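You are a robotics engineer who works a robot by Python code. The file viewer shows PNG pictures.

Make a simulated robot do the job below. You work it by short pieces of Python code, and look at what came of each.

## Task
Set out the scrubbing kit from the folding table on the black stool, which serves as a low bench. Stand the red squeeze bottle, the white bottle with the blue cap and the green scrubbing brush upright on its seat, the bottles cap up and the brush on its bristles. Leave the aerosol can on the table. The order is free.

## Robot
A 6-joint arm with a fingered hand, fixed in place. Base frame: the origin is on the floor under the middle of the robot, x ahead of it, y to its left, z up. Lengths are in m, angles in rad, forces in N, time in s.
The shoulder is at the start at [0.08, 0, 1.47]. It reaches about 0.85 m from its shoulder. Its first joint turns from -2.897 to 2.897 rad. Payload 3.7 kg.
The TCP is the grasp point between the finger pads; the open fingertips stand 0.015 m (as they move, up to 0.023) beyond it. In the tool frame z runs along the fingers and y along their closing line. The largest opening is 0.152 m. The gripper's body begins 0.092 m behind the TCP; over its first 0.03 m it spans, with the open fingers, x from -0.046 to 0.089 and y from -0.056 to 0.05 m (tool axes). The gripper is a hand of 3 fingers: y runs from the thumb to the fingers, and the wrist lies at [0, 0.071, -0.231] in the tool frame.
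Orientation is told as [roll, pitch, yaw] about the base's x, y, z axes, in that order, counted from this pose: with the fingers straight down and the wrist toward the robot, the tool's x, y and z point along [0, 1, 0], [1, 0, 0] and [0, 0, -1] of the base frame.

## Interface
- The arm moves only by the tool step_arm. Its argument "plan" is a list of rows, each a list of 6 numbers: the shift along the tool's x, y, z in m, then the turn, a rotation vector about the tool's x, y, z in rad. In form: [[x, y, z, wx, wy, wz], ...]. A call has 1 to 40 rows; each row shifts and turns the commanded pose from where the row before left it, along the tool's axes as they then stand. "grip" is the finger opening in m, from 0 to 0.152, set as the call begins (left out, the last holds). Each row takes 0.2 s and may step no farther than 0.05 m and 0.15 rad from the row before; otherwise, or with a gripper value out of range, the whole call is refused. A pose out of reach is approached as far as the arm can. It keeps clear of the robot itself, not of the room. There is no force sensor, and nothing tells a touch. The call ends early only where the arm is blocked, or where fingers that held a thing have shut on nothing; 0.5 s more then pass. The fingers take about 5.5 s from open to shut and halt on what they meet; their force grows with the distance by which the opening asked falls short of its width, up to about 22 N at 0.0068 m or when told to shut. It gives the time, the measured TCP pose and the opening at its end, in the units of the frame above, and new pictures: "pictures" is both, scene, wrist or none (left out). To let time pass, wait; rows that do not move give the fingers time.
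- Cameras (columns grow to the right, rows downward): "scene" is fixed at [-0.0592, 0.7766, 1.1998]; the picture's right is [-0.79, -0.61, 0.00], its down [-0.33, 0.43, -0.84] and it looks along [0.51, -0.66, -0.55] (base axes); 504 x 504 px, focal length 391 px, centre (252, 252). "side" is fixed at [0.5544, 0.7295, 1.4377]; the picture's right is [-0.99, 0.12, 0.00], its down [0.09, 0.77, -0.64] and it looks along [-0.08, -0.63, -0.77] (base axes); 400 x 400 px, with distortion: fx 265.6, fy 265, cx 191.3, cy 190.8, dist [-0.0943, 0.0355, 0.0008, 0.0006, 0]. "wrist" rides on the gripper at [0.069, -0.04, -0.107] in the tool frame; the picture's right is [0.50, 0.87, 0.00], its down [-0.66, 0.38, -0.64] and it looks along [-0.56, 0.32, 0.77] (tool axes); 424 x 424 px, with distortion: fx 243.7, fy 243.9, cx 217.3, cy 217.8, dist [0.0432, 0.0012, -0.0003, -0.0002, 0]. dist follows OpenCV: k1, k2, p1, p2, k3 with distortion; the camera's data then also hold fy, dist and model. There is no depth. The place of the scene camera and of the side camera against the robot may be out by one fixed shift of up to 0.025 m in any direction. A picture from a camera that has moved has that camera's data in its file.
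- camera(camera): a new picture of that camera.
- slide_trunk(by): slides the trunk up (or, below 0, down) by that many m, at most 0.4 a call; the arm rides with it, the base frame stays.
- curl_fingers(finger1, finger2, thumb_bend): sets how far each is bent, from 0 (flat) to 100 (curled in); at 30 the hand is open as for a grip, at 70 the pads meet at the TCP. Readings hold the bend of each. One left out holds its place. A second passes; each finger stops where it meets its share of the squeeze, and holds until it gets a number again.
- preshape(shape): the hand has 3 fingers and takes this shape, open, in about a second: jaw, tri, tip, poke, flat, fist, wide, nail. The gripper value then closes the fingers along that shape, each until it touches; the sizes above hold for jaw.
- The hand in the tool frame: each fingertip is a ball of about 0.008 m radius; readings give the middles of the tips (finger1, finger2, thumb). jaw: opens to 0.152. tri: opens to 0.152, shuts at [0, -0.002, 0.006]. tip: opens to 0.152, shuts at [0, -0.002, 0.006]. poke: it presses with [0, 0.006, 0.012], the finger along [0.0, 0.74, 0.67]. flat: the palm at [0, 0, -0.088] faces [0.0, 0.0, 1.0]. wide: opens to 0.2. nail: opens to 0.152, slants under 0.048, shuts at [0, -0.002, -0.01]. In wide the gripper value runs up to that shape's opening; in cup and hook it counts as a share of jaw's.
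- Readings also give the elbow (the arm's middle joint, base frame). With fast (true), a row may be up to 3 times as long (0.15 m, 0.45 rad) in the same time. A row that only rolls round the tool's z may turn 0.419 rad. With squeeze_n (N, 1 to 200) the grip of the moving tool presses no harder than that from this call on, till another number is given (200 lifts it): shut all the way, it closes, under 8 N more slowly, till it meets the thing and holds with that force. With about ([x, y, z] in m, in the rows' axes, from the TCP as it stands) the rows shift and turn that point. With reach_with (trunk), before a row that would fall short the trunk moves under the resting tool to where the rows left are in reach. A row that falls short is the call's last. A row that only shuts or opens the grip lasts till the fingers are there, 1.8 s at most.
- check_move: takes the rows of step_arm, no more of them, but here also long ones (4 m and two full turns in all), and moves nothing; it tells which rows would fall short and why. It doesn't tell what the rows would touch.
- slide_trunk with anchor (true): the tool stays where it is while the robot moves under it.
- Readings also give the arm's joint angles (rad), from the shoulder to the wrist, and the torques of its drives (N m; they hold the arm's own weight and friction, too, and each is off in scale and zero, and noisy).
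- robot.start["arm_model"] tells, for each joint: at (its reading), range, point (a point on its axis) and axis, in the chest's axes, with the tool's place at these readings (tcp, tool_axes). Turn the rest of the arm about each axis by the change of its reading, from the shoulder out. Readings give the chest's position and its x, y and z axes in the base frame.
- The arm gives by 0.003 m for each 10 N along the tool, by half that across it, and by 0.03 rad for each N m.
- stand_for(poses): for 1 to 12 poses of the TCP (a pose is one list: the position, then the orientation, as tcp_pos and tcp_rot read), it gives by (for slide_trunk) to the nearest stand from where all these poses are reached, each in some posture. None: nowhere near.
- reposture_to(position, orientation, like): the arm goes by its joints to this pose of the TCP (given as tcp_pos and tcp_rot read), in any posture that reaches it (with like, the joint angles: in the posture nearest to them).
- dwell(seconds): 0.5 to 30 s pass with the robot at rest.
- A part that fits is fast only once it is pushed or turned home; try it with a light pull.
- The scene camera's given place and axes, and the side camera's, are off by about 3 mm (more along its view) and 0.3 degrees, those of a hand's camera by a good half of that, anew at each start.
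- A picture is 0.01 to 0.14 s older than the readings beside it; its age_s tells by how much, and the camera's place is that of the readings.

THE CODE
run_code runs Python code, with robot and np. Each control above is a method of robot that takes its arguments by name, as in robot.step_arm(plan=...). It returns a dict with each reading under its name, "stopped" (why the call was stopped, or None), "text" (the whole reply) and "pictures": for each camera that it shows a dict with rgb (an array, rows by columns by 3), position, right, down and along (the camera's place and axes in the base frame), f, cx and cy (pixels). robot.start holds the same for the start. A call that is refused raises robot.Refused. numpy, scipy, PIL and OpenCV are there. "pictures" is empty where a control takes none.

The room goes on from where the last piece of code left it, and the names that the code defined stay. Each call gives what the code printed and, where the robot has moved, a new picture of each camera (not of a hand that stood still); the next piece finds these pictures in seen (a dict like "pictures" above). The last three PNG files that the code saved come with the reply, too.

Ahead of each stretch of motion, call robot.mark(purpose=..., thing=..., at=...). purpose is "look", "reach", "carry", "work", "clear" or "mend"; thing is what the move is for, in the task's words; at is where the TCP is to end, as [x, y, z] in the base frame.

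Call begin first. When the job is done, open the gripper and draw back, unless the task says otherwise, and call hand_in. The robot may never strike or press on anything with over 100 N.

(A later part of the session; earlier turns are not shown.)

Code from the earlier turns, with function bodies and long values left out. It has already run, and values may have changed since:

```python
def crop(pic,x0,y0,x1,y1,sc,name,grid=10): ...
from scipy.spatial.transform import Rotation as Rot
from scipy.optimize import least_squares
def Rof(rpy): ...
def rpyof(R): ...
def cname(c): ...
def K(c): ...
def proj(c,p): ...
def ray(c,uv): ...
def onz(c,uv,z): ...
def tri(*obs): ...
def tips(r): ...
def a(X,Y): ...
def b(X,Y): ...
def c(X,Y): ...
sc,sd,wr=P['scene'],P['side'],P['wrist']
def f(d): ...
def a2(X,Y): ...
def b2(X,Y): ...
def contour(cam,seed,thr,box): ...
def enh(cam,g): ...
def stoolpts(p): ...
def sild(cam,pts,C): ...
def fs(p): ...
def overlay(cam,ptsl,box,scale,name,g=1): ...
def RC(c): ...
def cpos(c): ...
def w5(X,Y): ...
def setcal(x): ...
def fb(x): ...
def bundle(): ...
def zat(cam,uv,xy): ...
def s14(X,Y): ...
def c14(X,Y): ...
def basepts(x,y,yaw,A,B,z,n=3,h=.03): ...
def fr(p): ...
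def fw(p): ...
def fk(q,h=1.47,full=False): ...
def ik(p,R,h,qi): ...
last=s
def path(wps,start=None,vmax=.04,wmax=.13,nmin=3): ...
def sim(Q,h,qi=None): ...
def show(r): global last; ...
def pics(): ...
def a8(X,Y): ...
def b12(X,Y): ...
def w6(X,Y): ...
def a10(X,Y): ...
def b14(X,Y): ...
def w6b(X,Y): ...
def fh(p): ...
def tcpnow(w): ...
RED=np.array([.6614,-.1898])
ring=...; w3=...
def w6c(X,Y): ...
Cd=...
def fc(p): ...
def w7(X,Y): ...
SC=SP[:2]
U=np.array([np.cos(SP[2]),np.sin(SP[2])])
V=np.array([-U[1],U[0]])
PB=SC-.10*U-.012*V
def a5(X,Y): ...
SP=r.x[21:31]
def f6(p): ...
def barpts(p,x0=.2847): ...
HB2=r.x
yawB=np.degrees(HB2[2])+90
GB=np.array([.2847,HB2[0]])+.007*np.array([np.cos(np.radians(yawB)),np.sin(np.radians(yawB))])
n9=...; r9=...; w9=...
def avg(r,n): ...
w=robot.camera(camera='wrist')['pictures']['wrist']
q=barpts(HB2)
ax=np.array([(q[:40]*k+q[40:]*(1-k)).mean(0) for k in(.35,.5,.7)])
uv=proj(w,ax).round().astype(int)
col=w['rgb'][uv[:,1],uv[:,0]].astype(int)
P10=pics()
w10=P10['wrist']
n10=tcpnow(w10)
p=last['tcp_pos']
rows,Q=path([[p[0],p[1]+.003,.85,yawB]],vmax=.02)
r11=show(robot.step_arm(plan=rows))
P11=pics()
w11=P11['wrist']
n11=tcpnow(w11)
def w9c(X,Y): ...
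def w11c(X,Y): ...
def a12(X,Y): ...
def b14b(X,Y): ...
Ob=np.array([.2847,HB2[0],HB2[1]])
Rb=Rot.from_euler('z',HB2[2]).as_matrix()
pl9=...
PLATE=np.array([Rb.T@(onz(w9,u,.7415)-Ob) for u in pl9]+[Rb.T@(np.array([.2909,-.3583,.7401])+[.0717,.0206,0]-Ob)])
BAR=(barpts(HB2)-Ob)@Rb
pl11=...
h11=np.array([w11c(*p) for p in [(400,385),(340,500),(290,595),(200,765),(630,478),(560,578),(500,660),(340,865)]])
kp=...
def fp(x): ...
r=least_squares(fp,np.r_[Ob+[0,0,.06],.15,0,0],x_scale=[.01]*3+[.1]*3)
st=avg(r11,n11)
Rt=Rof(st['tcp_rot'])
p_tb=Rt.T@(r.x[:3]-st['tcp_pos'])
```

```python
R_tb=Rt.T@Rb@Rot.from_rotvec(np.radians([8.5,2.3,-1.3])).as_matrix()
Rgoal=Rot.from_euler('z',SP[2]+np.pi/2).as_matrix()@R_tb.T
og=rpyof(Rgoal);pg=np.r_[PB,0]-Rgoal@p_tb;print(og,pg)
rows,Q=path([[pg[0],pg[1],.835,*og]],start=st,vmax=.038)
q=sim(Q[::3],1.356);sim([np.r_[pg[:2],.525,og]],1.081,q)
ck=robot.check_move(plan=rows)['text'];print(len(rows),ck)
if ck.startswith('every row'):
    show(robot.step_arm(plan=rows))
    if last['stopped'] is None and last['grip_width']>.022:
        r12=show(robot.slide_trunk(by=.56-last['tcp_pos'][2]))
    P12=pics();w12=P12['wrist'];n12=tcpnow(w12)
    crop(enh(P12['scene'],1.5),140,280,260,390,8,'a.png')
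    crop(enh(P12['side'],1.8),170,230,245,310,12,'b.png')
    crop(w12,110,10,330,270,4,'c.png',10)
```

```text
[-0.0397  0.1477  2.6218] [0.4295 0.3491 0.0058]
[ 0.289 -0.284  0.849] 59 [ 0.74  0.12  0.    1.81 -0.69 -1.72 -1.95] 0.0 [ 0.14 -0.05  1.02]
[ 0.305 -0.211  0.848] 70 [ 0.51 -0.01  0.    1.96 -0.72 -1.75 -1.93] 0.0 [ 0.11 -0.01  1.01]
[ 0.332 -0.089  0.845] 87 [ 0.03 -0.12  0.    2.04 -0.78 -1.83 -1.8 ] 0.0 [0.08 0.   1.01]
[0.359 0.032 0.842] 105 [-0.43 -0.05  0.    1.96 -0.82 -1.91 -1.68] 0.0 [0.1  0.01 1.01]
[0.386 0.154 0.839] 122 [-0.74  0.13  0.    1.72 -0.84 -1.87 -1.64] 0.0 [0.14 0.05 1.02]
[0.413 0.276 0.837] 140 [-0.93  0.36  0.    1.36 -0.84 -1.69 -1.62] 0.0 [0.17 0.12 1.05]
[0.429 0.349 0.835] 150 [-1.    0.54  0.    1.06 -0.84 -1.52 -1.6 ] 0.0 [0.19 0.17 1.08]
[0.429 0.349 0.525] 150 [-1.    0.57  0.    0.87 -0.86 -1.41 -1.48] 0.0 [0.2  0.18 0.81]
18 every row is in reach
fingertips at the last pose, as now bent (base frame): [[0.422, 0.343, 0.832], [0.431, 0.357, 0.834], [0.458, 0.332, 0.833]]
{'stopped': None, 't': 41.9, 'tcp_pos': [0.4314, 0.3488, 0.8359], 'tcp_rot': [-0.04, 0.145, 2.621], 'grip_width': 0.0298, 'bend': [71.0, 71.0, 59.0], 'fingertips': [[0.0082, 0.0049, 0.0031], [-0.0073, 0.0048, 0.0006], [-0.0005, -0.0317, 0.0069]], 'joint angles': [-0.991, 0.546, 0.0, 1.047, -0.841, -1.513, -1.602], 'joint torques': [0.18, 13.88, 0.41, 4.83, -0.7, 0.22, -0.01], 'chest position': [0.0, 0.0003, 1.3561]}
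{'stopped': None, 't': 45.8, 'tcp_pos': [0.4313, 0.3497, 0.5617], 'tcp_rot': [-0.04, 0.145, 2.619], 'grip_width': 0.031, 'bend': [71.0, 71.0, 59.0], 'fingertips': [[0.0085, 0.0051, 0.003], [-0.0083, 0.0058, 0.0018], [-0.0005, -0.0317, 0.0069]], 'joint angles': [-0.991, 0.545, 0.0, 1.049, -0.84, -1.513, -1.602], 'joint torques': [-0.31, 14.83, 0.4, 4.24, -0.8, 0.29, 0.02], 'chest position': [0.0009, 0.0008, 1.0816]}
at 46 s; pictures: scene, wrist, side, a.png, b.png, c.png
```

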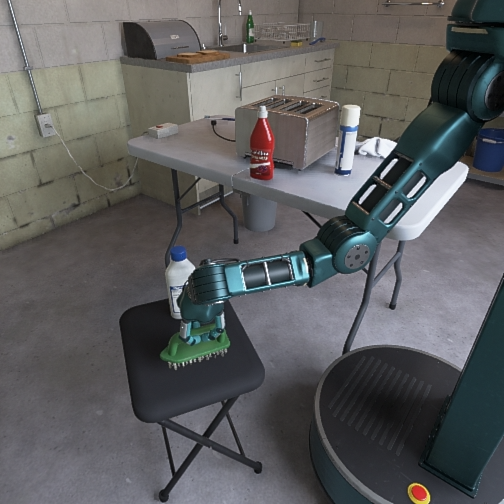

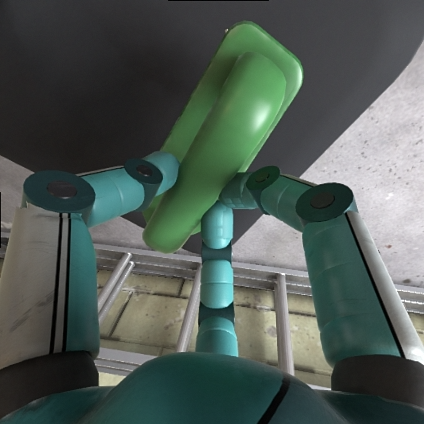

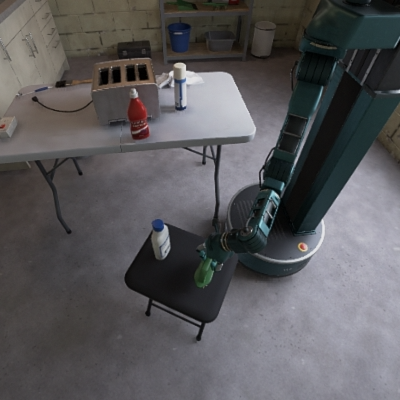

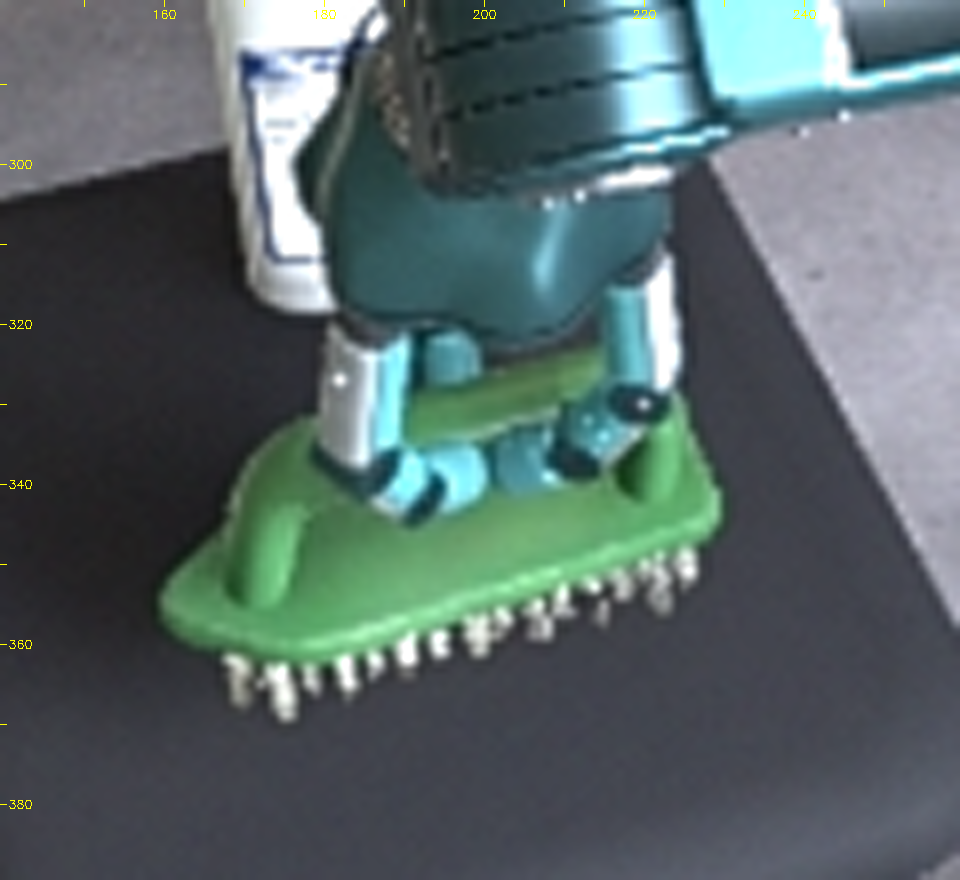

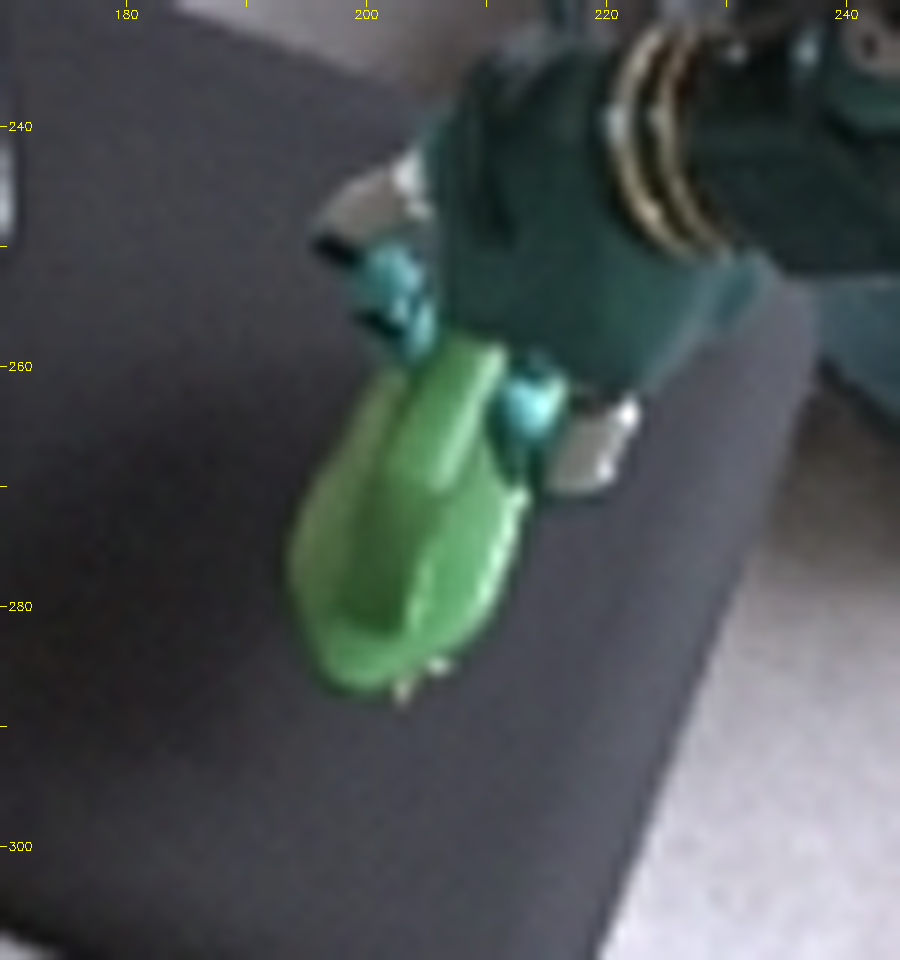

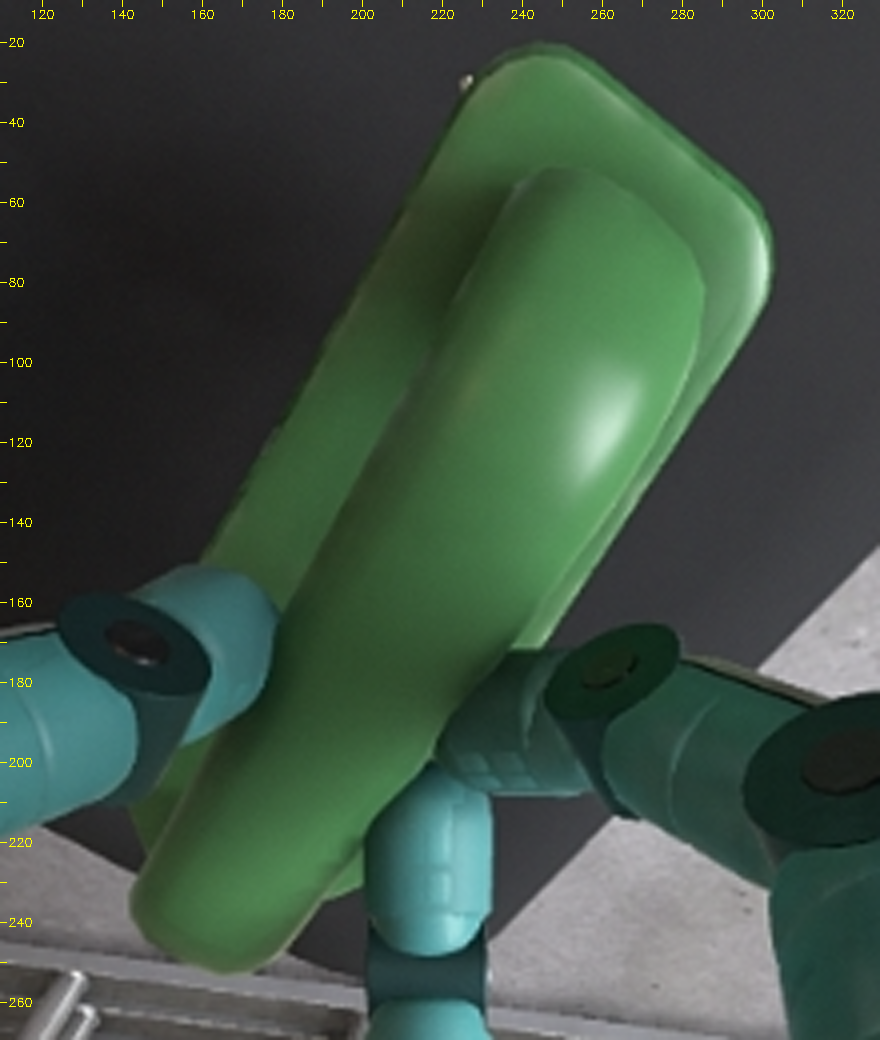

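```python
st=avg(r12,n12);Rt=Rof(st['tcp_rot']);Rn=Rt@R_tb;On=st['tcp_pos']+Rt@p_tb
S12=np.array([(140+X/8-.5,280+Y/8-.5) for X,Y in [(157,600),(175,570),(215,540),(175,635),(240,655),(300,663),(400,640),(500,605),(600,572),(700,543),(723,510),(712,470)]])
D12=np.array([(170+X/12-.5,230+Y/12-.5) for X,Y in [(360,400),(320,475),(287,560),(300,630),(330,680),(370,692),(420,670),(480,625),(518,540)]])
PL2=np.vstack([PLATE*[.985,.95,1]+[0,0,.003],PLATE*[.985,.95,1]-[0,0,.005]])
def f12(x):
    R=Rn@Rot.from_rotvec(x[3:]).as_matrix()
    return np.r_[sild(w12,PLATE@R.T+x[:3],pl11)/2,sild(w12,BAR@R.T+x[:3],h11)/2,sild(sc,PL2@R.T+x[:3],S12),sild(sd,PL2@R.T+x[:3],D12)]
r=least_squares(f12,np.r_[On,0,0,0],x_scale=[.01]*3+[.1]*3);print(On,r.x,np.degrees(r.x[3:]),r.fun.round(1))
print('up axis',(Rn@Rot.from_rotvec(r.x[3:]).as_matrix())[:,2])
```

```text
[0.4438 0.3442 0.5549] [ 0.4426  0.3421  0.5579 -0.0439 -0.0323 -0.0136] [-2.5149 -1.8483 -0.7808] [ 0.   0.4 -0.1  0.5  0.9  0.6 -0.5 -0.4  0.1 -0.  -0.6 -0.2 -0.1 -0.
  0.1 -0.5 -0.9 -1.6 -1.3 -0.6 -0.3 -0.5  2.3  1.3  0.4  1.5  0.6 -0.6
 -0.1 -0.6 -0.9 -0.1  1.   1.   1.   1.1  1.3  1.   0.2  0.9  0.5  0.2
  0.7]
up axis [-0.0512 -0.0049  0.9987]
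at 46 s; pictures: none, as the robot has not moved
```

```python
p=st['tcp_pos'];o=st['tcp_rot']
rows,Q=path([[p[0]+.002,p[1],p[2]-.031,o[0],o[1]+.025,o[2]]],start=st,vmax=.009)
r13=show(robot.step_arm(plan=rows))
P13=pics();print(tcpnow(P13['wrist']))
crop(enh(P13['scene'],1.8),140,280,260,390,8,'a.png')
crop(np.hstack([enh(P[k],1.5)[10:270,130:320] for P,k in((P12,'wrist'),(P13,'wrist'))]),0,0,380,260,3,'c.png',0)
```

```text
{'stopped': None, 't': 47.5, 'tcp_pos': [0.434, 0.3492, 0.5285], 'tcp_rot': [-0.043, 0.171, 2.619], 'grip_width': 0.0301, 'bend': [71.0, 71.0, 59.0], 'fingertips': [[0.0085, 0.0051, 0.003], [-0.0083, 0.0058, 0.0018], [-0.0005, -0.0317, 0.0069]], 'joint angles': [-1.0, 0.579, 0.0, 0.855, -0.881, -1.414, -1.47], 'joint torques': [-0.12, 13.41, 0.35, 3.94, -0.44, 0.18, -0.02], 'chest position': [0.0007, 0.0004, 1.0816]}
{'tcp_pos': array([0.4316, 0.3484, 0.5291]), 'tcp_rot': array([-0.0381,  0.175 ,  2.6196])}
at 48 s; pictures: scene, wrist, side, a.png, c.png
```

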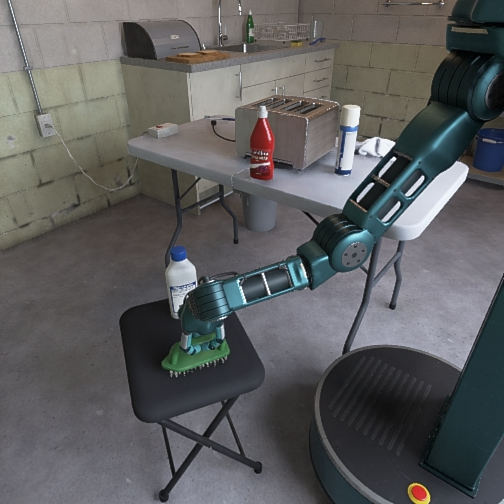

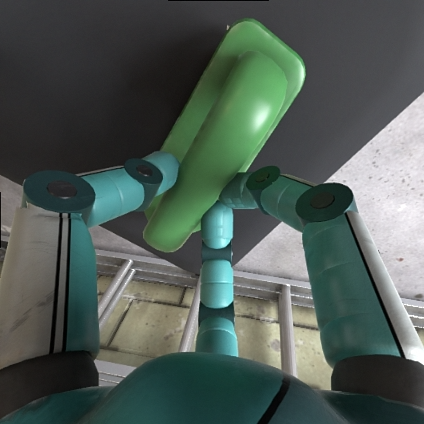

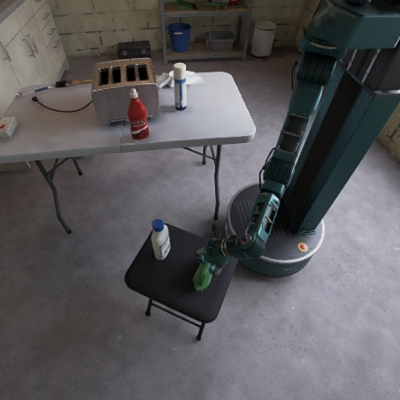

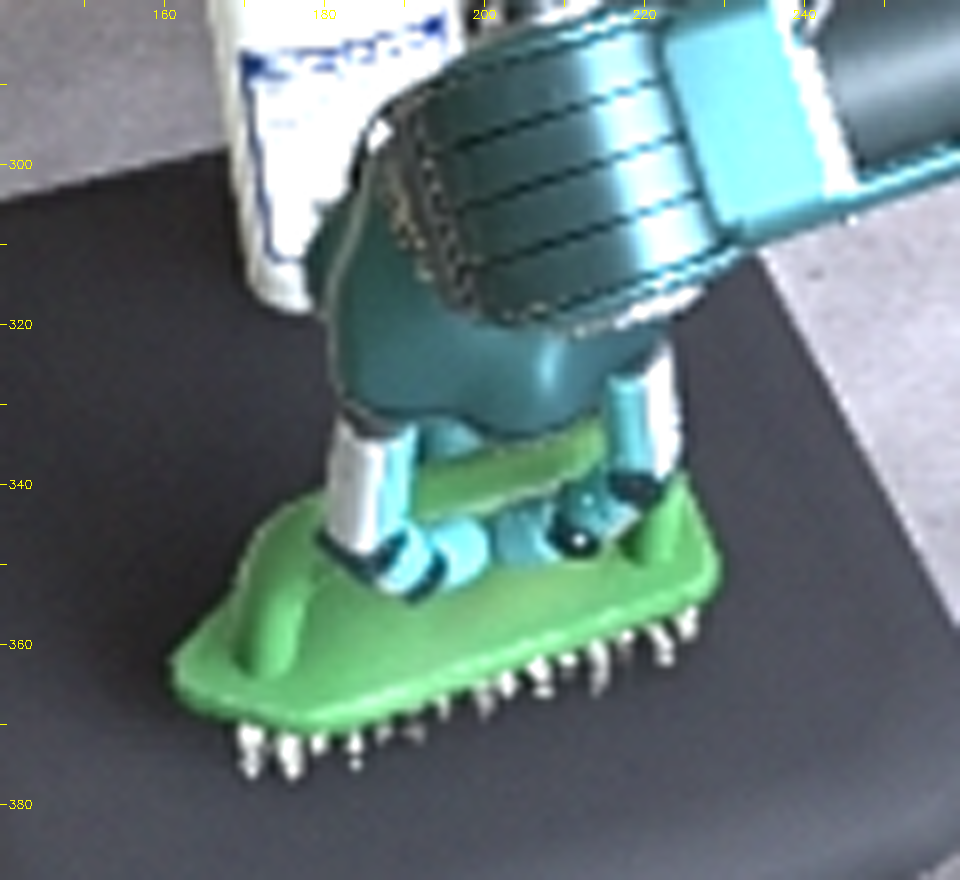

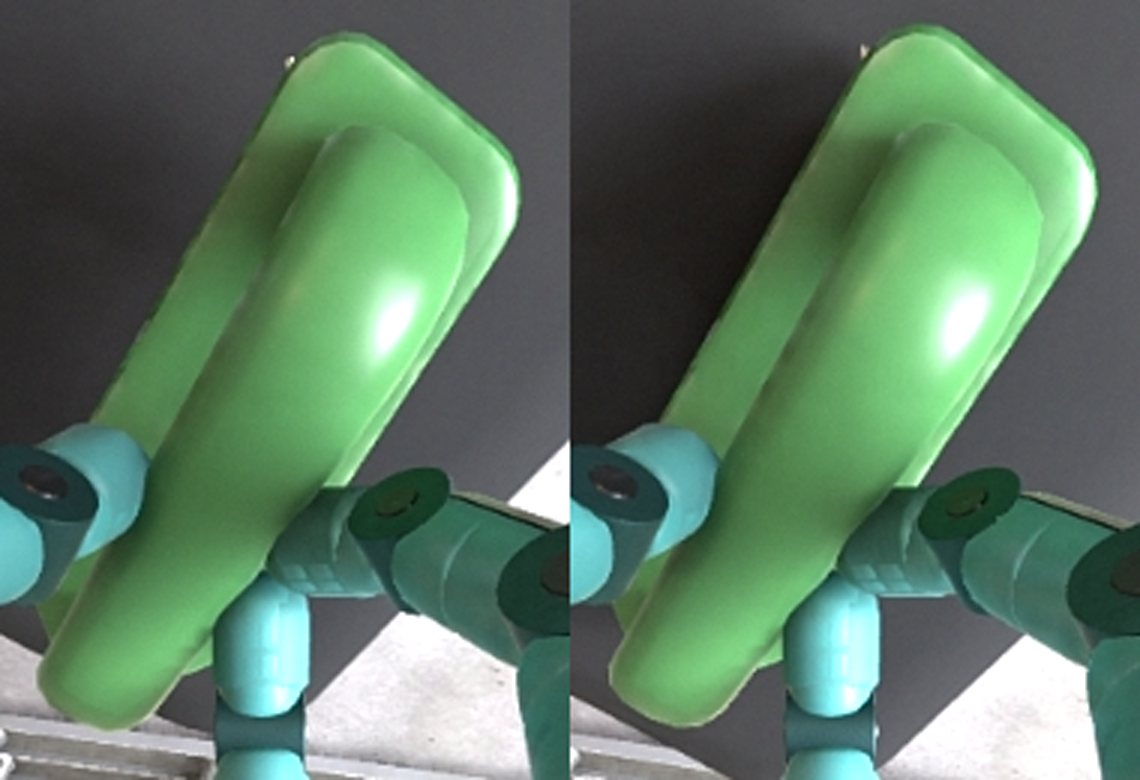

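```python
PR=SC+.0*U-.015*V
for p in ([*PR,.652,0,0,np.radians(172)],[*RED,.916,0,0,np.radians(125)],[*RED,.975,0,0,np.radians(125)],[.63,-.05,.95,0,0,np.radians(137)]):
    sim([np.array(p)],1.20,np.array([0,.8,0,.8,-.6,-1.2,-2.1]))
robot.mark(purpose='clear',thing='green scrubbing brush',at=[.433,.349,.647])
show(robot.step_arm(plan=[[0]*6],grip=.072))
r14=show(robot.slide_trunk(by=.118))
P14=pics()
crop(enh(P14['scene'],1.5),140,280,260,390,8,'a.png')
```

```text
[0.527 0.29  0.652] 172 [-0.67  0.61  0.    0.88 -0.57 -1.04 -2.15] 0.0 [0.26 0.14 0.94]
[ 0.661 -0.19   0.916] 125 [ 0.24  1.02  0.    1.05 -0.44 -1.51 -2.52] 0.0 [ 0.38 -0.07  1.05]
[ 0.661 -0.19   0.975] 125 [ 0.24  1.12  0.    1.07 -0.44 -1.62 -2.57] 0.0 [ 0.39 -0.08  1.08]
[ 0.63 -0.05  0.95] 137 [ 0.    0.91  0.    1.47 -0.46 -1.79 -2.64] 0.0 [ 0.37 -0.    1.02]
{'stopped': None, 't': 49.1, 'tcp_pos': [0.4329, 0.3485, 0.5294], 'tcp_rot': [-0.043, 0.171, 2.619], 'grip_width': 0.072, 'bend': [51.0, 51.0, 51.0], 'fingertips': [[0.0371, 0.0221, 0.0061], [-0.038, 0.0219, 0.0057], [0.0011, -0.0446, 0.0059]], 'joint angles': [-1.0, 0.578, 0.0, 0.855, -0.881, -1.412, -1.468], 'joint torques': [-0.06, 13.93, 0.37, 3.96, -0.64, 0.11, -0.04], 'chest position': [0.0008, 0.0006, 1.0816]}
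{'stopped': None, 't': 51.1, 'tcp_pos': [0.4326, 0.3499, 0.645], 'tcp_rot': [-0.043, 0.171, 2.619], 'grip_width': 0.0719, 'bend': [51.0, 51.0, 51.0], 'fingertips': [[0.0371, 0.0221, 0.0061], [-0.038, 0.0219, 0.0057], [0.0011, -0.0446, 0.0059]], 'joint angles': [-1.0, 0.578, 0.0, 0.852, -0.881, -1.412, -1.466], 'joint torques': [-0.27, 13.36, 0.24, 4.32, -0.59, -0.02, -0.08], 'chest position': [-0.0009, -0.0004, 1.1986]}
at 51 s; pictures: scene, wrist, side, a.png
```

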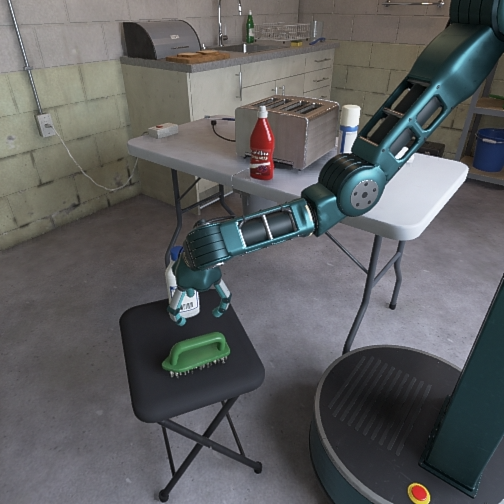

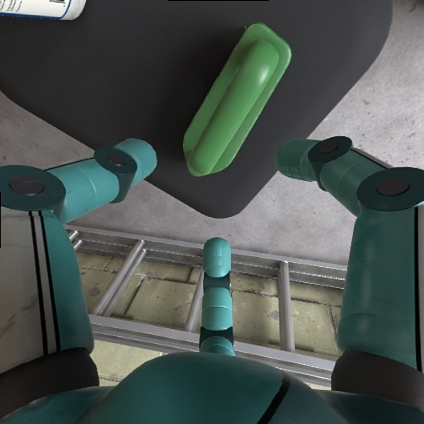

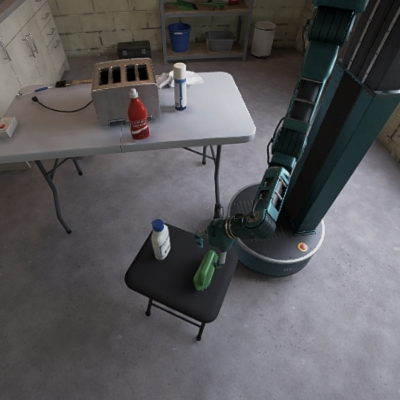

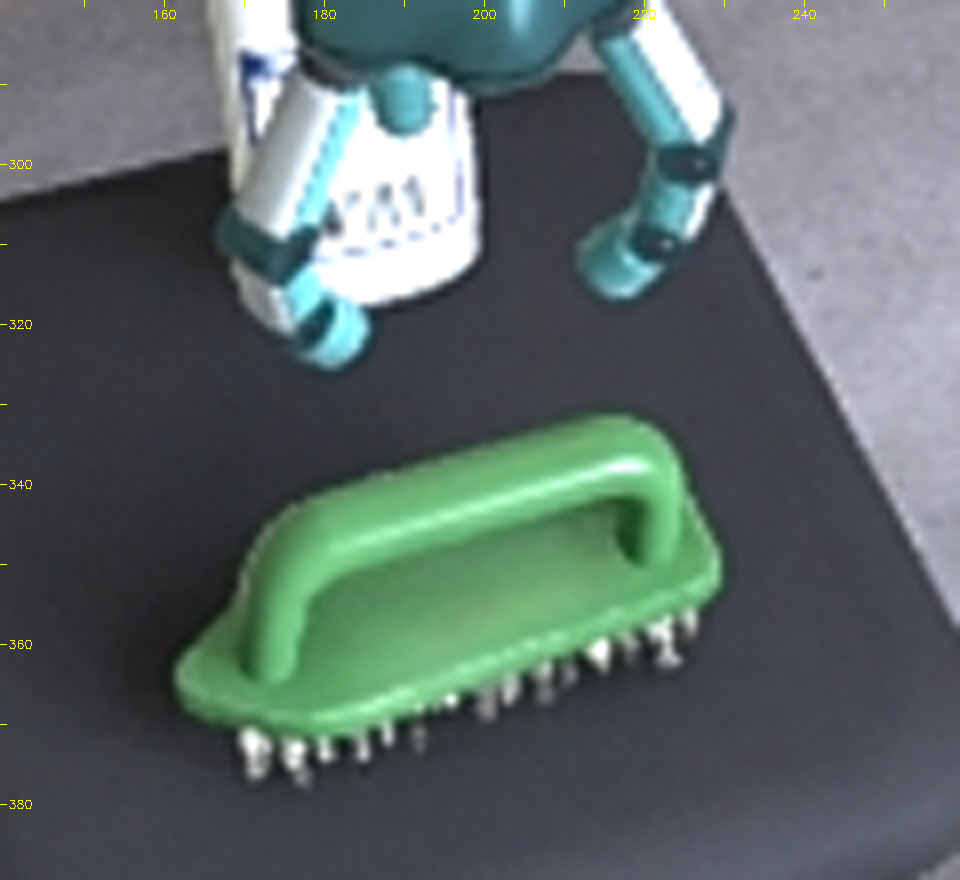

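```python
RED=np.array([.6605,-.1900])
rows,Q=path([[.475,.305,.76,-.02,.08,np.radians(150)],[.60,.06,.92,139],[.645,-.10,.98,129],[*RED,.97,123]],vmax=.042)
sim(Q,1.1986);ck=robot.check_move(plan=rows)['text'];print(ck)
d=np.abs(P14['scene']['rgb'][100:182,245:280].astype(float)-sc['rgb'][100:182,245:280]).mean(2);print('red changed px',(d>30).sum())
if ck.startswith('every row') and (d>30).sum()<60:
    robot.mark(purpose='reach',thing='red squeeze bottle',at=[*RED,.916])
    r15=show(robot.step_arm(plan=rows,grip=.062))
    P15=pics();w15=P15['wrist'];n15=tcpnow(w15);print(n15)
    overlay(w15,np.vstack([ring(RED,.0152,.920),ring(RED,.0152,.904),ring(RED,.009,.9355,20)]),(130,70,310,250),6,'c.png')
```

```text
[0.433 0.35  0.645] 150 [-1.    0.58  0.    0.85 -0.88 -1.41 -1.46] 0.0 [0.2  0.18 0.93]
[0.435 0.348 0.654] 150 [-0.99  0.57  0.    0.91 -0.87 -1.43 -1.51] 0.0 [0.2  0.18 0.93]
[0.443 0.341 0.679] 150 [-0.96  0.55  0.    1.05 -0.84 -1.49 -1.63] 0.0 [0.2  0.17 0.93]
[0.457 0.327 0.719] 150 [-0.9   0.54  0.    1.22 -0.79 -1.58 -1.79] 0.0 [0.21 0.16 0.92]
[0.472 0.309 0.753] 150 [-0.84  0.55  0.    1.35 -0.76 -1.65 -1.93] 0.0 [0.22 0.16 0.93]
[0.487 0.288 0.782] 150 [-0.78  0.57  0.    1.43 -0.74 -1.7  -2.04] 0.0 [0.23 0.15 0.93]
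[0.505 0.261 0.807] 149 [-0.71  0.59  0.    1.5  -0.71 -1.74 -2.14] 0.0 [0.25 0.14 0.93]
[0.523 0.229 0.831] 148 [-0.62  0.61  0.    1.56 -0.69 -1.78 -2.23] 0.0 [0.26 0.13 0.94]
[0.541 0.194 0.853] 146 [-0.54  0.65  0.    1.59 -0.66 -1.81 -2.31] 0.0 [0.28 0.12 0.95]
[0.559 0.157 0.873] 144 [-0.45  0.69  0.    1.6  -0.63 -1.83 -2.38] 0.0 [0.3  0.1  0.96]
[0.576 0.119 0.892] 142 [-0.36  0.73  0.    1.6  -0.61 -1.85 -2.44] 0.0 [0.32 0.09 0.97]
[0.592 0.082 0.91 ] 140 [-0.27  0.78  0.    1.58 -0.58 -1.86 -2.49] 0.0 [0.34 0.07 0.98]
[0.605 0.045 0.927] 138 [-0.19  0.83  0.    1.55 -0.56 -1.86 -2.53] 0.0 [0.35 0.05 0.99]
[0.618 0.007 0.947] 136 [-0.11  0.88  0.    1.51 -0.55 -1.86 -2.56] 0.0 [0.36 0.03 1.01]
[ 0.629 -0.032  0.965] 133 [-0.04  0.94  0.    1.45 -0.53 -1.85 -2.58] 0.0 [0.38 0.01 1.03]
[ 0.639 -0.073  0.977] 131 [ 0.04  1.    0.    1.38 -0.51 -1.82 -2.59] 0.0 [ 0.39 -0.01  1.04]
[ 0.648 -0.113  0.98 ] 128 [ 0.11  1.04  0.    1.29 -0.49 -1.77 -2.58] 0.0 [ 0.39 -0.03  1.06]
[ 0.655 -0.156  0.977] 125 [ 0.18  1.08  0.    1.17 -0.47 -1.7  -2.56] 0.0 [ 0.39 -0.06  1.07]
[ 0.659 -0.181  0.972] 124 [ 0.22  1.11  0.    1.09 -0.46 -1.64 -2.55] 0.0 [ 0.39 -0.07  1.08]
[ 0.66 -0.19  0.97] 123 [ 0.24  1.12  0.    1.06 -0.46 -1.62 -2.54] 0.0 [ 0.39 -0.08  1.08]
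every row is in reach
fingertips at the last pose, as now bent (base frame): [[0.618, -0.192, 0.967], [0.682, -0.15, 0.967], [0.687, -0.227, 0.967]]
red changed px 1
{'stopped': None, 't': 55.3, 'tcp_pos': [0.6614, -0.1899, 0.9718], 'tcp_rot': [0.005, 0.003, 2.146], 'grip_width': 0.0612, 'bend': [54.0, 54.0, 54.0], 'fingertips': [[0.0334, 0.02, 0.0061], [-0.0342, 0.0198, 0.0059], [-0.0003, -0.039, 0.0062]], 'joint angles': [0.234, 1.129, 0.0, 1.038, -0.464, -1.614, -2.536], 'joint torques': [-0.47, 18.59, 0.36, 4.4, -0.36, 0.58, -0.04], 'chest position': [-0.001, -0.0006, 1.1986]}
{'tcp_pos': array([ 0.6608, -0.19  ,  0.9715]), 'tcp_rot': array([0.0058, 0.0033, 2.1474])}
at 55 s; pictures: scene, wrist, side, c.png
```

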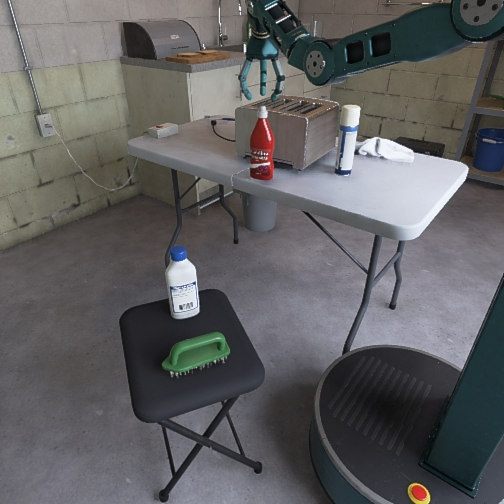

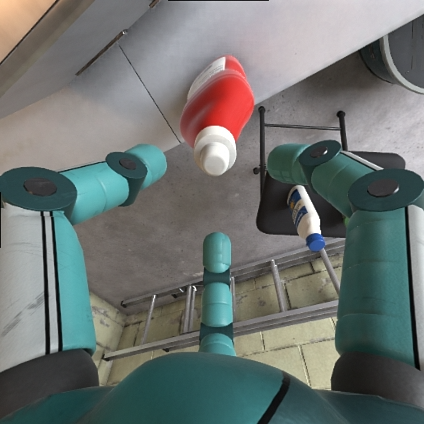

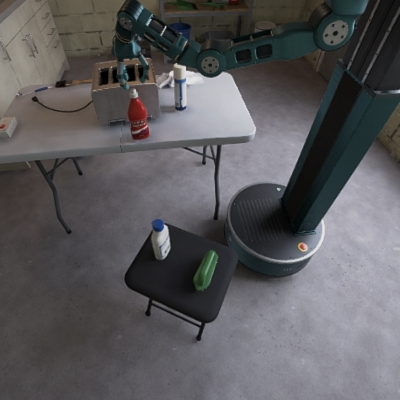

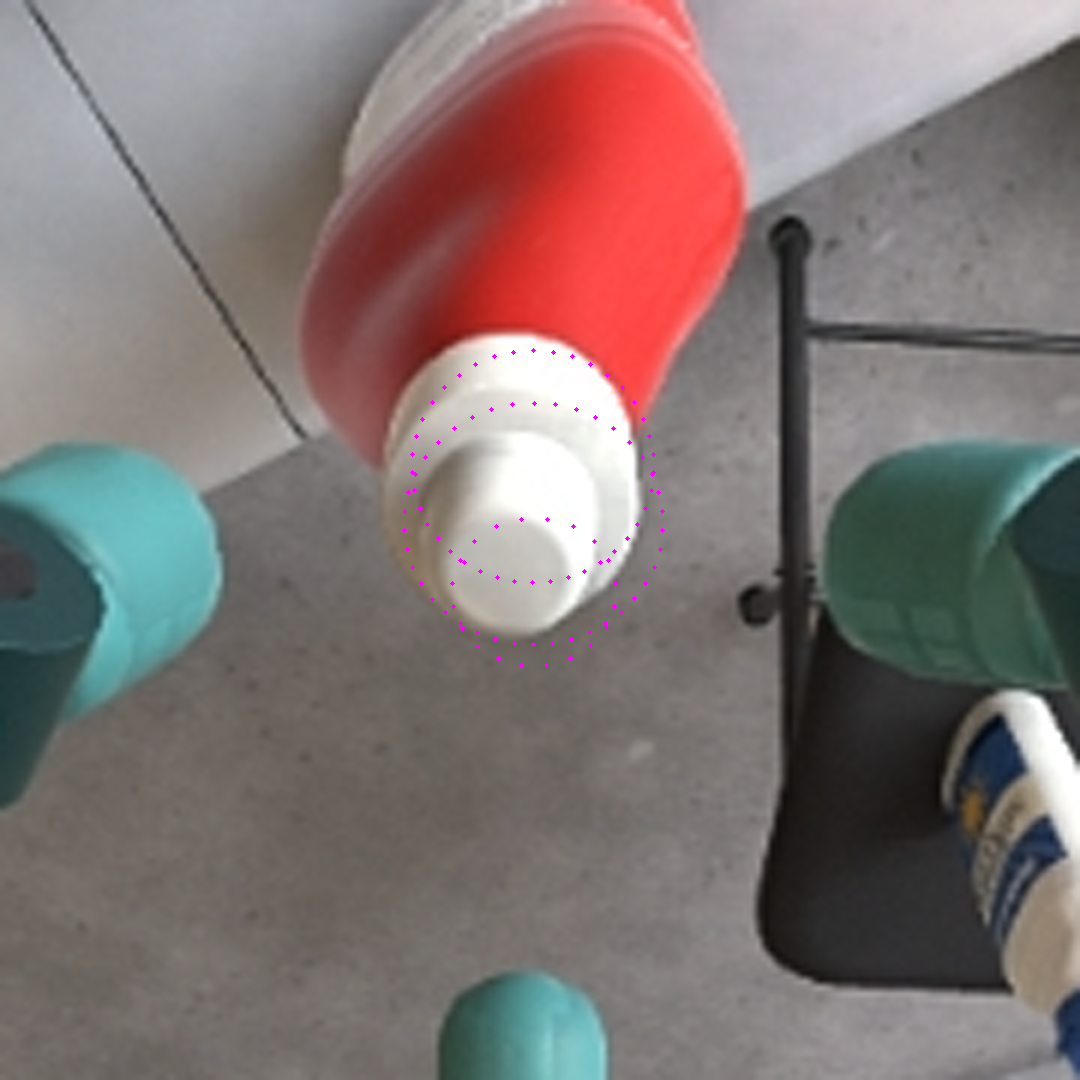

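```python
Cw=np.array([w6c(*p) for p in [(510,332),(570,348),(620,395),(639,460),(640,515),(620,570),(595,597),(450,345),(400,400),(384,470),(388,535),(412,585)]])
def w3b(X,Y): return (80+X/6-.5,200+Y/6-.5)
C3=np.array([w3b(*p) for p in [(88,692),(130,689),(175,700),(205,716),(208,745),(192,788)]])
Cs=np.array([r11(*p) for p in [(192,200),(192,240),(220,251),(260,254),(300,247),(306,215),(306,190)]])
Cd=np.array([s14(*p) for p in [(203,185),(208,235),(235,257),(280,256),(320,235),(326,195)]])
def fc(p):
    q=np.vstack([ring(p[:2],p[2]-.001,p[3]),ring(p[:2],p[2],p[3]-.001),ring(p[:2],p[2],p[4])]);return np.r_[sild(w15,q,Cw),sild(sc,q,Cs),sild(sd,q,Cd),sild(w3,q,C3)*.7]
r=least_squares(fc,[*RED,.015,.92,.904],x_scale=.01);print(r.x,r.fun.round(1));CAPR=r.x
print('white now',tri((sc,(140+308/8-.5,230+158/8-.5)),(w15,(316,244))))
```

```text
Traceback (most recent call last):
  File "code32", line 5, in <module>
    Cs=np.array([r11(*p) for p in [(192,200),(192,240),(220,251),(260,254),(300,247),(306,215),(306,190)]])
                 ~~~^^^^
TypeError: 'dict' object is not callable
at 55 s; pictures: none, as the robot has not moved
```

```python
Cs=np.array([(240+X/11-.5,95+Y/11-.5) for X,Y in [(192,200),(192,240),(220,251),(260,254),(300,247),(306,215),(306,190)]])
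Cd=np.array([s14(*p) for p in [(203,185),(208,235),(235,257),(280,256),(320,235),(326,195)]])
def fc(p):
    q=np.vstack([ring(p[:2],p[2]-.001,p[3]),ring(p[:2],p[2],p[3]-.001),ring(p[:2],p[2],p[4])]);return np.r_[sild(w15,q,Cw),sild(sc,q,Cs),sild(sd,q,Cd),sild(w3,q,C3)*.7]
r=least_squares(fc,[*RED,.015,.92,.904],x_scale=.01);print(r.x,r.fun.round(1));CAPR=r.x
print('white now',tri((sc,(140+308/8-.5,230+158/8-.5)),(w15,(316,244))))
```

```text
[ 0.6619 -0.193   0.0153  0.9198  0.9038] [-0.1 -0.3  0.   0.4 -0.1 -0.   0.   0.3 -0.  -0.  -0.4  0.3  0.2  0.1
 -0.3 -0.2 -0.1  0.  -0.  -0.1  0.2 -0.  -0.2 -0.1  0.5  0.3  0.2  0.
  0.2 -0.1 -0.3]
white now (array([0.6082, 0.2326, 0.6636]), [0.0014, 0.0014])
at 55 s; pictures: none, as the robot has not moved
```

```python
rows,Q=path([[*CAPR[:2],.917,123]],start=avg(r15,n15),vmax=.018)
show(robot.step_arm(plan=rows))
wpre=robot.camera(camera='wrist')['pictures']['wrist'];print(tcpnow(wpre))
uv=proj(wpre,[[*CAPR[:2],.92],[*CAPR[:2],.85]]).round().astype(int);col=wpre['rgb'][uv[:,1],uv[:,0]].astype(int);print(col)
zz=(last['tcp_pos'][2]+tcpnow(wpre)['tcp_pos'][2])/2
if col[0].min()>170 and col[1,0]>col[1,1]+60 and abs(zz-.917)<.003:
    r16=show(robot.step_arm(plan=[[0]*6],grip=0))
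P16=pics();w16=P16['wrist'];n16=tcpnow(w16);print(n16)
overlay(P16['scene'],tips(last),(220,60,305,190),8,'a.png')
crop(np.hstack([w['rgb'][40:280,130:310] for w in(wpre,w16)]),0,0,360,240,3.5,'c.png',0)
```

```text
{'stopped': None, 't': 56.4, 'tcp_pos': [0.6632, -0.1922, 0.9185], 'tcp_rot': [-0.002, 0.002, 2.15], 'grip_width': 0.0612, 'bend': [54.0, 54.0, 54.0], 'fingertips': [[0.0334, 0.02, 0.0061], [-0.0342, 0.0198, 0.0059], [-0.0003, -0.039, 0.0062]], 'joint angles': [0.241, 1.044, 0.0, 1.011, -0.456, -1.51, -2.489], 'joint torques': [-0.02, 19.13, 0.56, 4.21, -0.22, 0.7, -0.06], 'chest position': [-0.0009, -0.0007, 1.1986]}
{'tcp_pos': array([ 0.6629, -0.1927,  0.9173]), 'tcp_rot': array([-0.0002,  0.0005,  2.1481])}
[[219 220 217]
 [192  43  36]]
{'stopped': None, 't': 59.3, 'tcp_pos': [0.6639, -0.1936, 0.9187], 'tcp_rot': [-0.002, 0.002, 2.15], 'grip_width': 0.0175, 'bend': [69.0, 69.0, 66.0], 'fingertips': [[0.0109, 0.0059, 0.0048], [-0.0123, 0.0079, 0.0024], [0.0, -0.0129, 0.0054]], 'joint angles': [0.241, 1.045, 0.0, 1.011, -0.456, -1.511, -2.491], 'joint torques': [-0.13, 20.09, 0.35, 5.17, -0.23, 0.68, -0.05], 'chest position': [-0.0008, -0.0009, 1.1986]}
{'tcp_pos': array([ 0.6612, -0.1946,  0.9186]), 'tcp_rot': array([-0.0008,  0.0021,  2.1483])}
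at 61 s; pictures: scene, wrist, side, a.png, c.png
```

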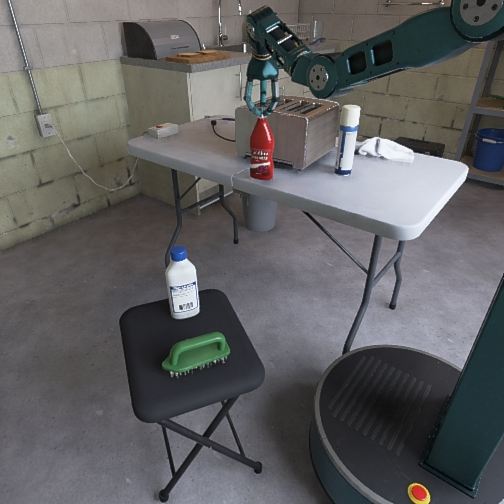

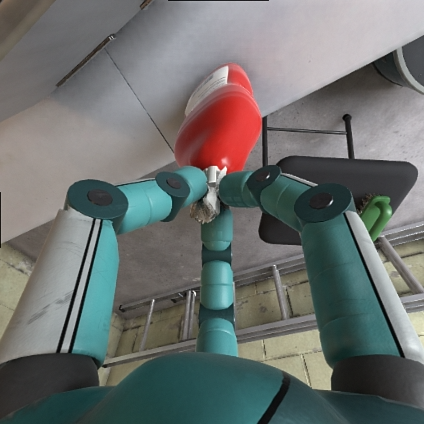

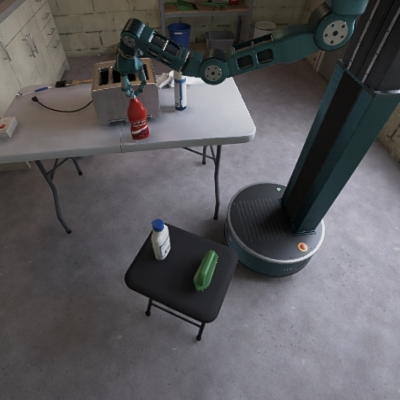

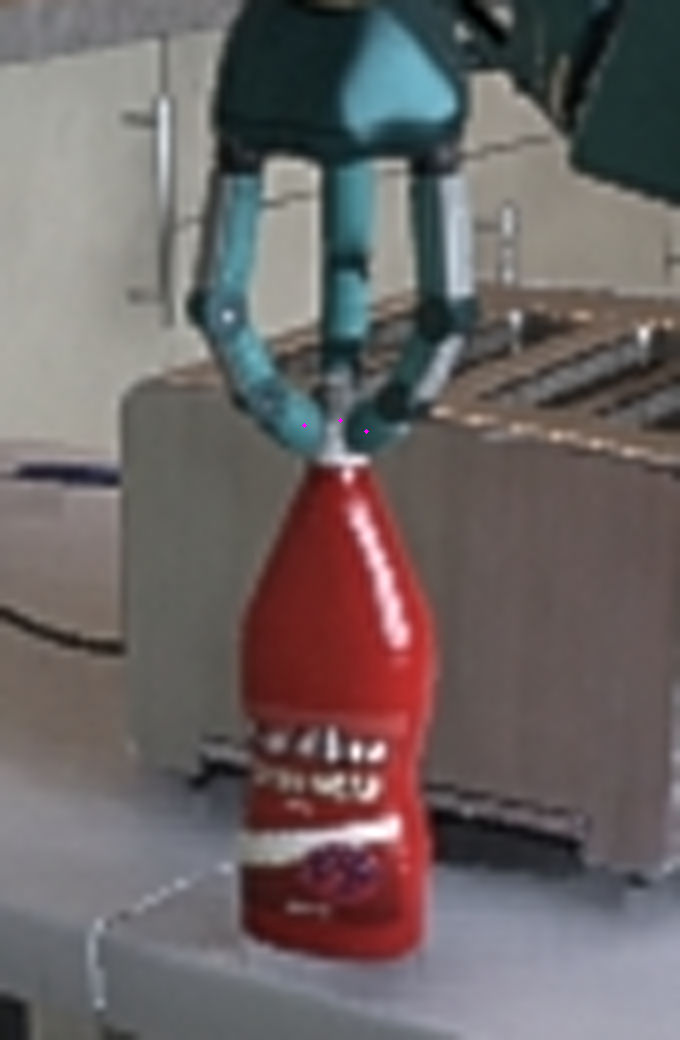

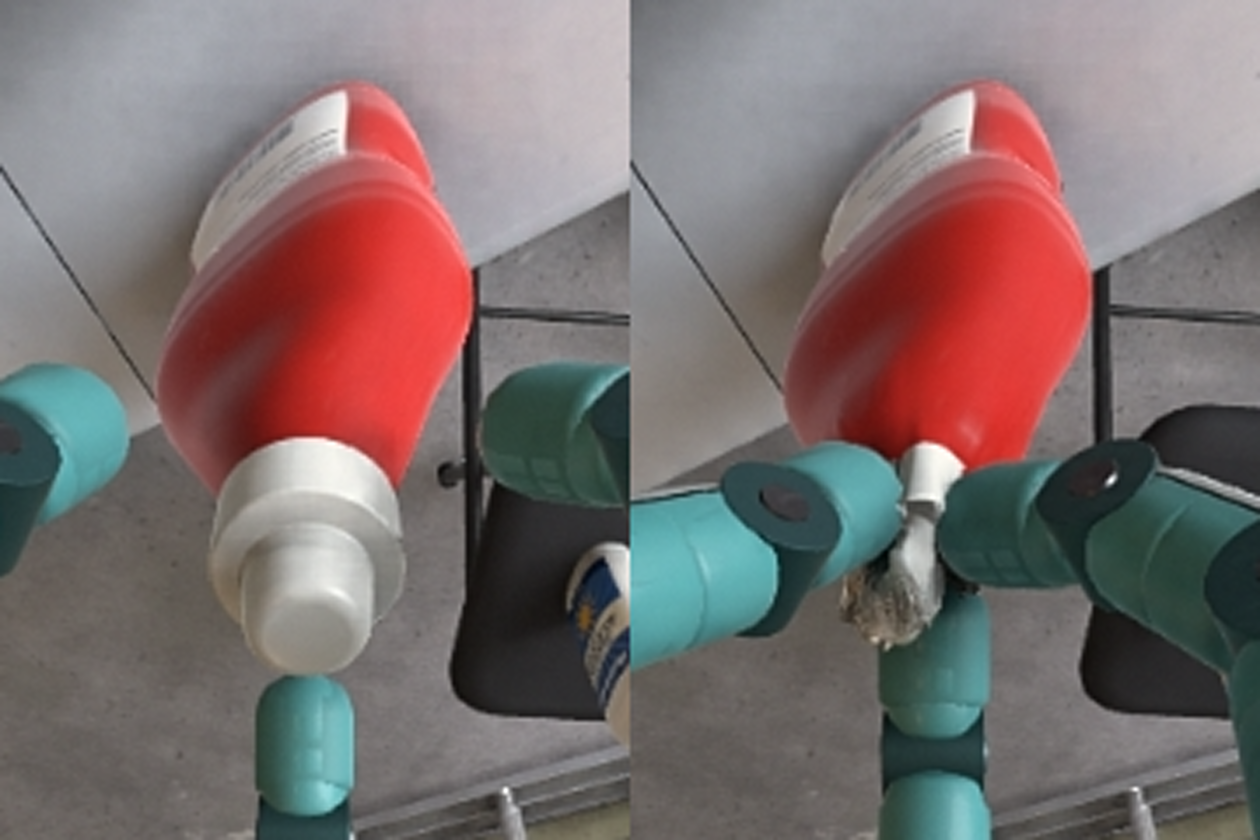

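```python
robot.mark(purpose='mend',thing='red squeeze bottle',at=[*CAPR[:2],.918])
r17=show(robot.step_arm(plan=[[0]*6],squeeze_n=6));print(r17['text'])
P17=pics();w17=P17['wrist']
overlay(P17['scene'],tips(last),(220,60,305,190),8,'a.png')
crop(np.hstack([w['rgb'][40:280,130:310] for w in(wpre,w17)]),0,0,360,240,3.5,'c.png',0)
```

```text
{'stopped': None, 't': 62.5, 'tcp_pos': [0.6638, -0.1917, 0.9235], 'tcp_rot': [-0.007, 0.002, 2.15], 'grip_width': 0.016, 'bend': [69.0, 69.0, 66.0], 'fingertips': [[0.0097, 0.0049, 0.0039], [-0.0108, 0.0064, 0.0032], [-0.0002, -0.0168, 0.0071]], 'joint angles': [0.241, 1.049, 0.0, 1.016, -0.452, -1.515, -2.491], 'joint torques': [0.27, 15.66, 0.43, 3.15, -0.21, 0.23, -0.13], 'chest position': [-0.0014, 0.0006, 1.1979]}
t: 62.5
tcp_pos: [0.6638, -0.1917, 0.9235]
tcp_rot: [-0.007, 0.002, 2.15]
grip_width: 0.016
shape: jaw
bend: [69.0, 69.0, 66.0]
fingertips: [[0.0097, 0.0049, 0.0039], [-0.0108, 0.0064, 0.0032], [-0.0002, -0.0168, 0.0071]]
joint angles: [0.241, 1.049, 0.0, 1.016, -0.452, -1.515, -2.491]
joint torques: [0.27, 15.66, 0.43, 3.15, -0.21, 0.23, -0.13]
elbow: [0.3836, -0.0746, 1.0569]
joints allow a turn about the tool's z of: [0.698, -0.524]
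trunk travel left (down, up): [-0.559, 0.281]
chest position: [-0.0014, 0.0006, 1.1979]
chest axes: [[1.0, 0.0, 0.0008], [0.0, 1.0, -0.0003], [-0.0008, 0.0003, 1.0]]
at 63 s; pictures: scene, wrist, side, a.png, c.png
```

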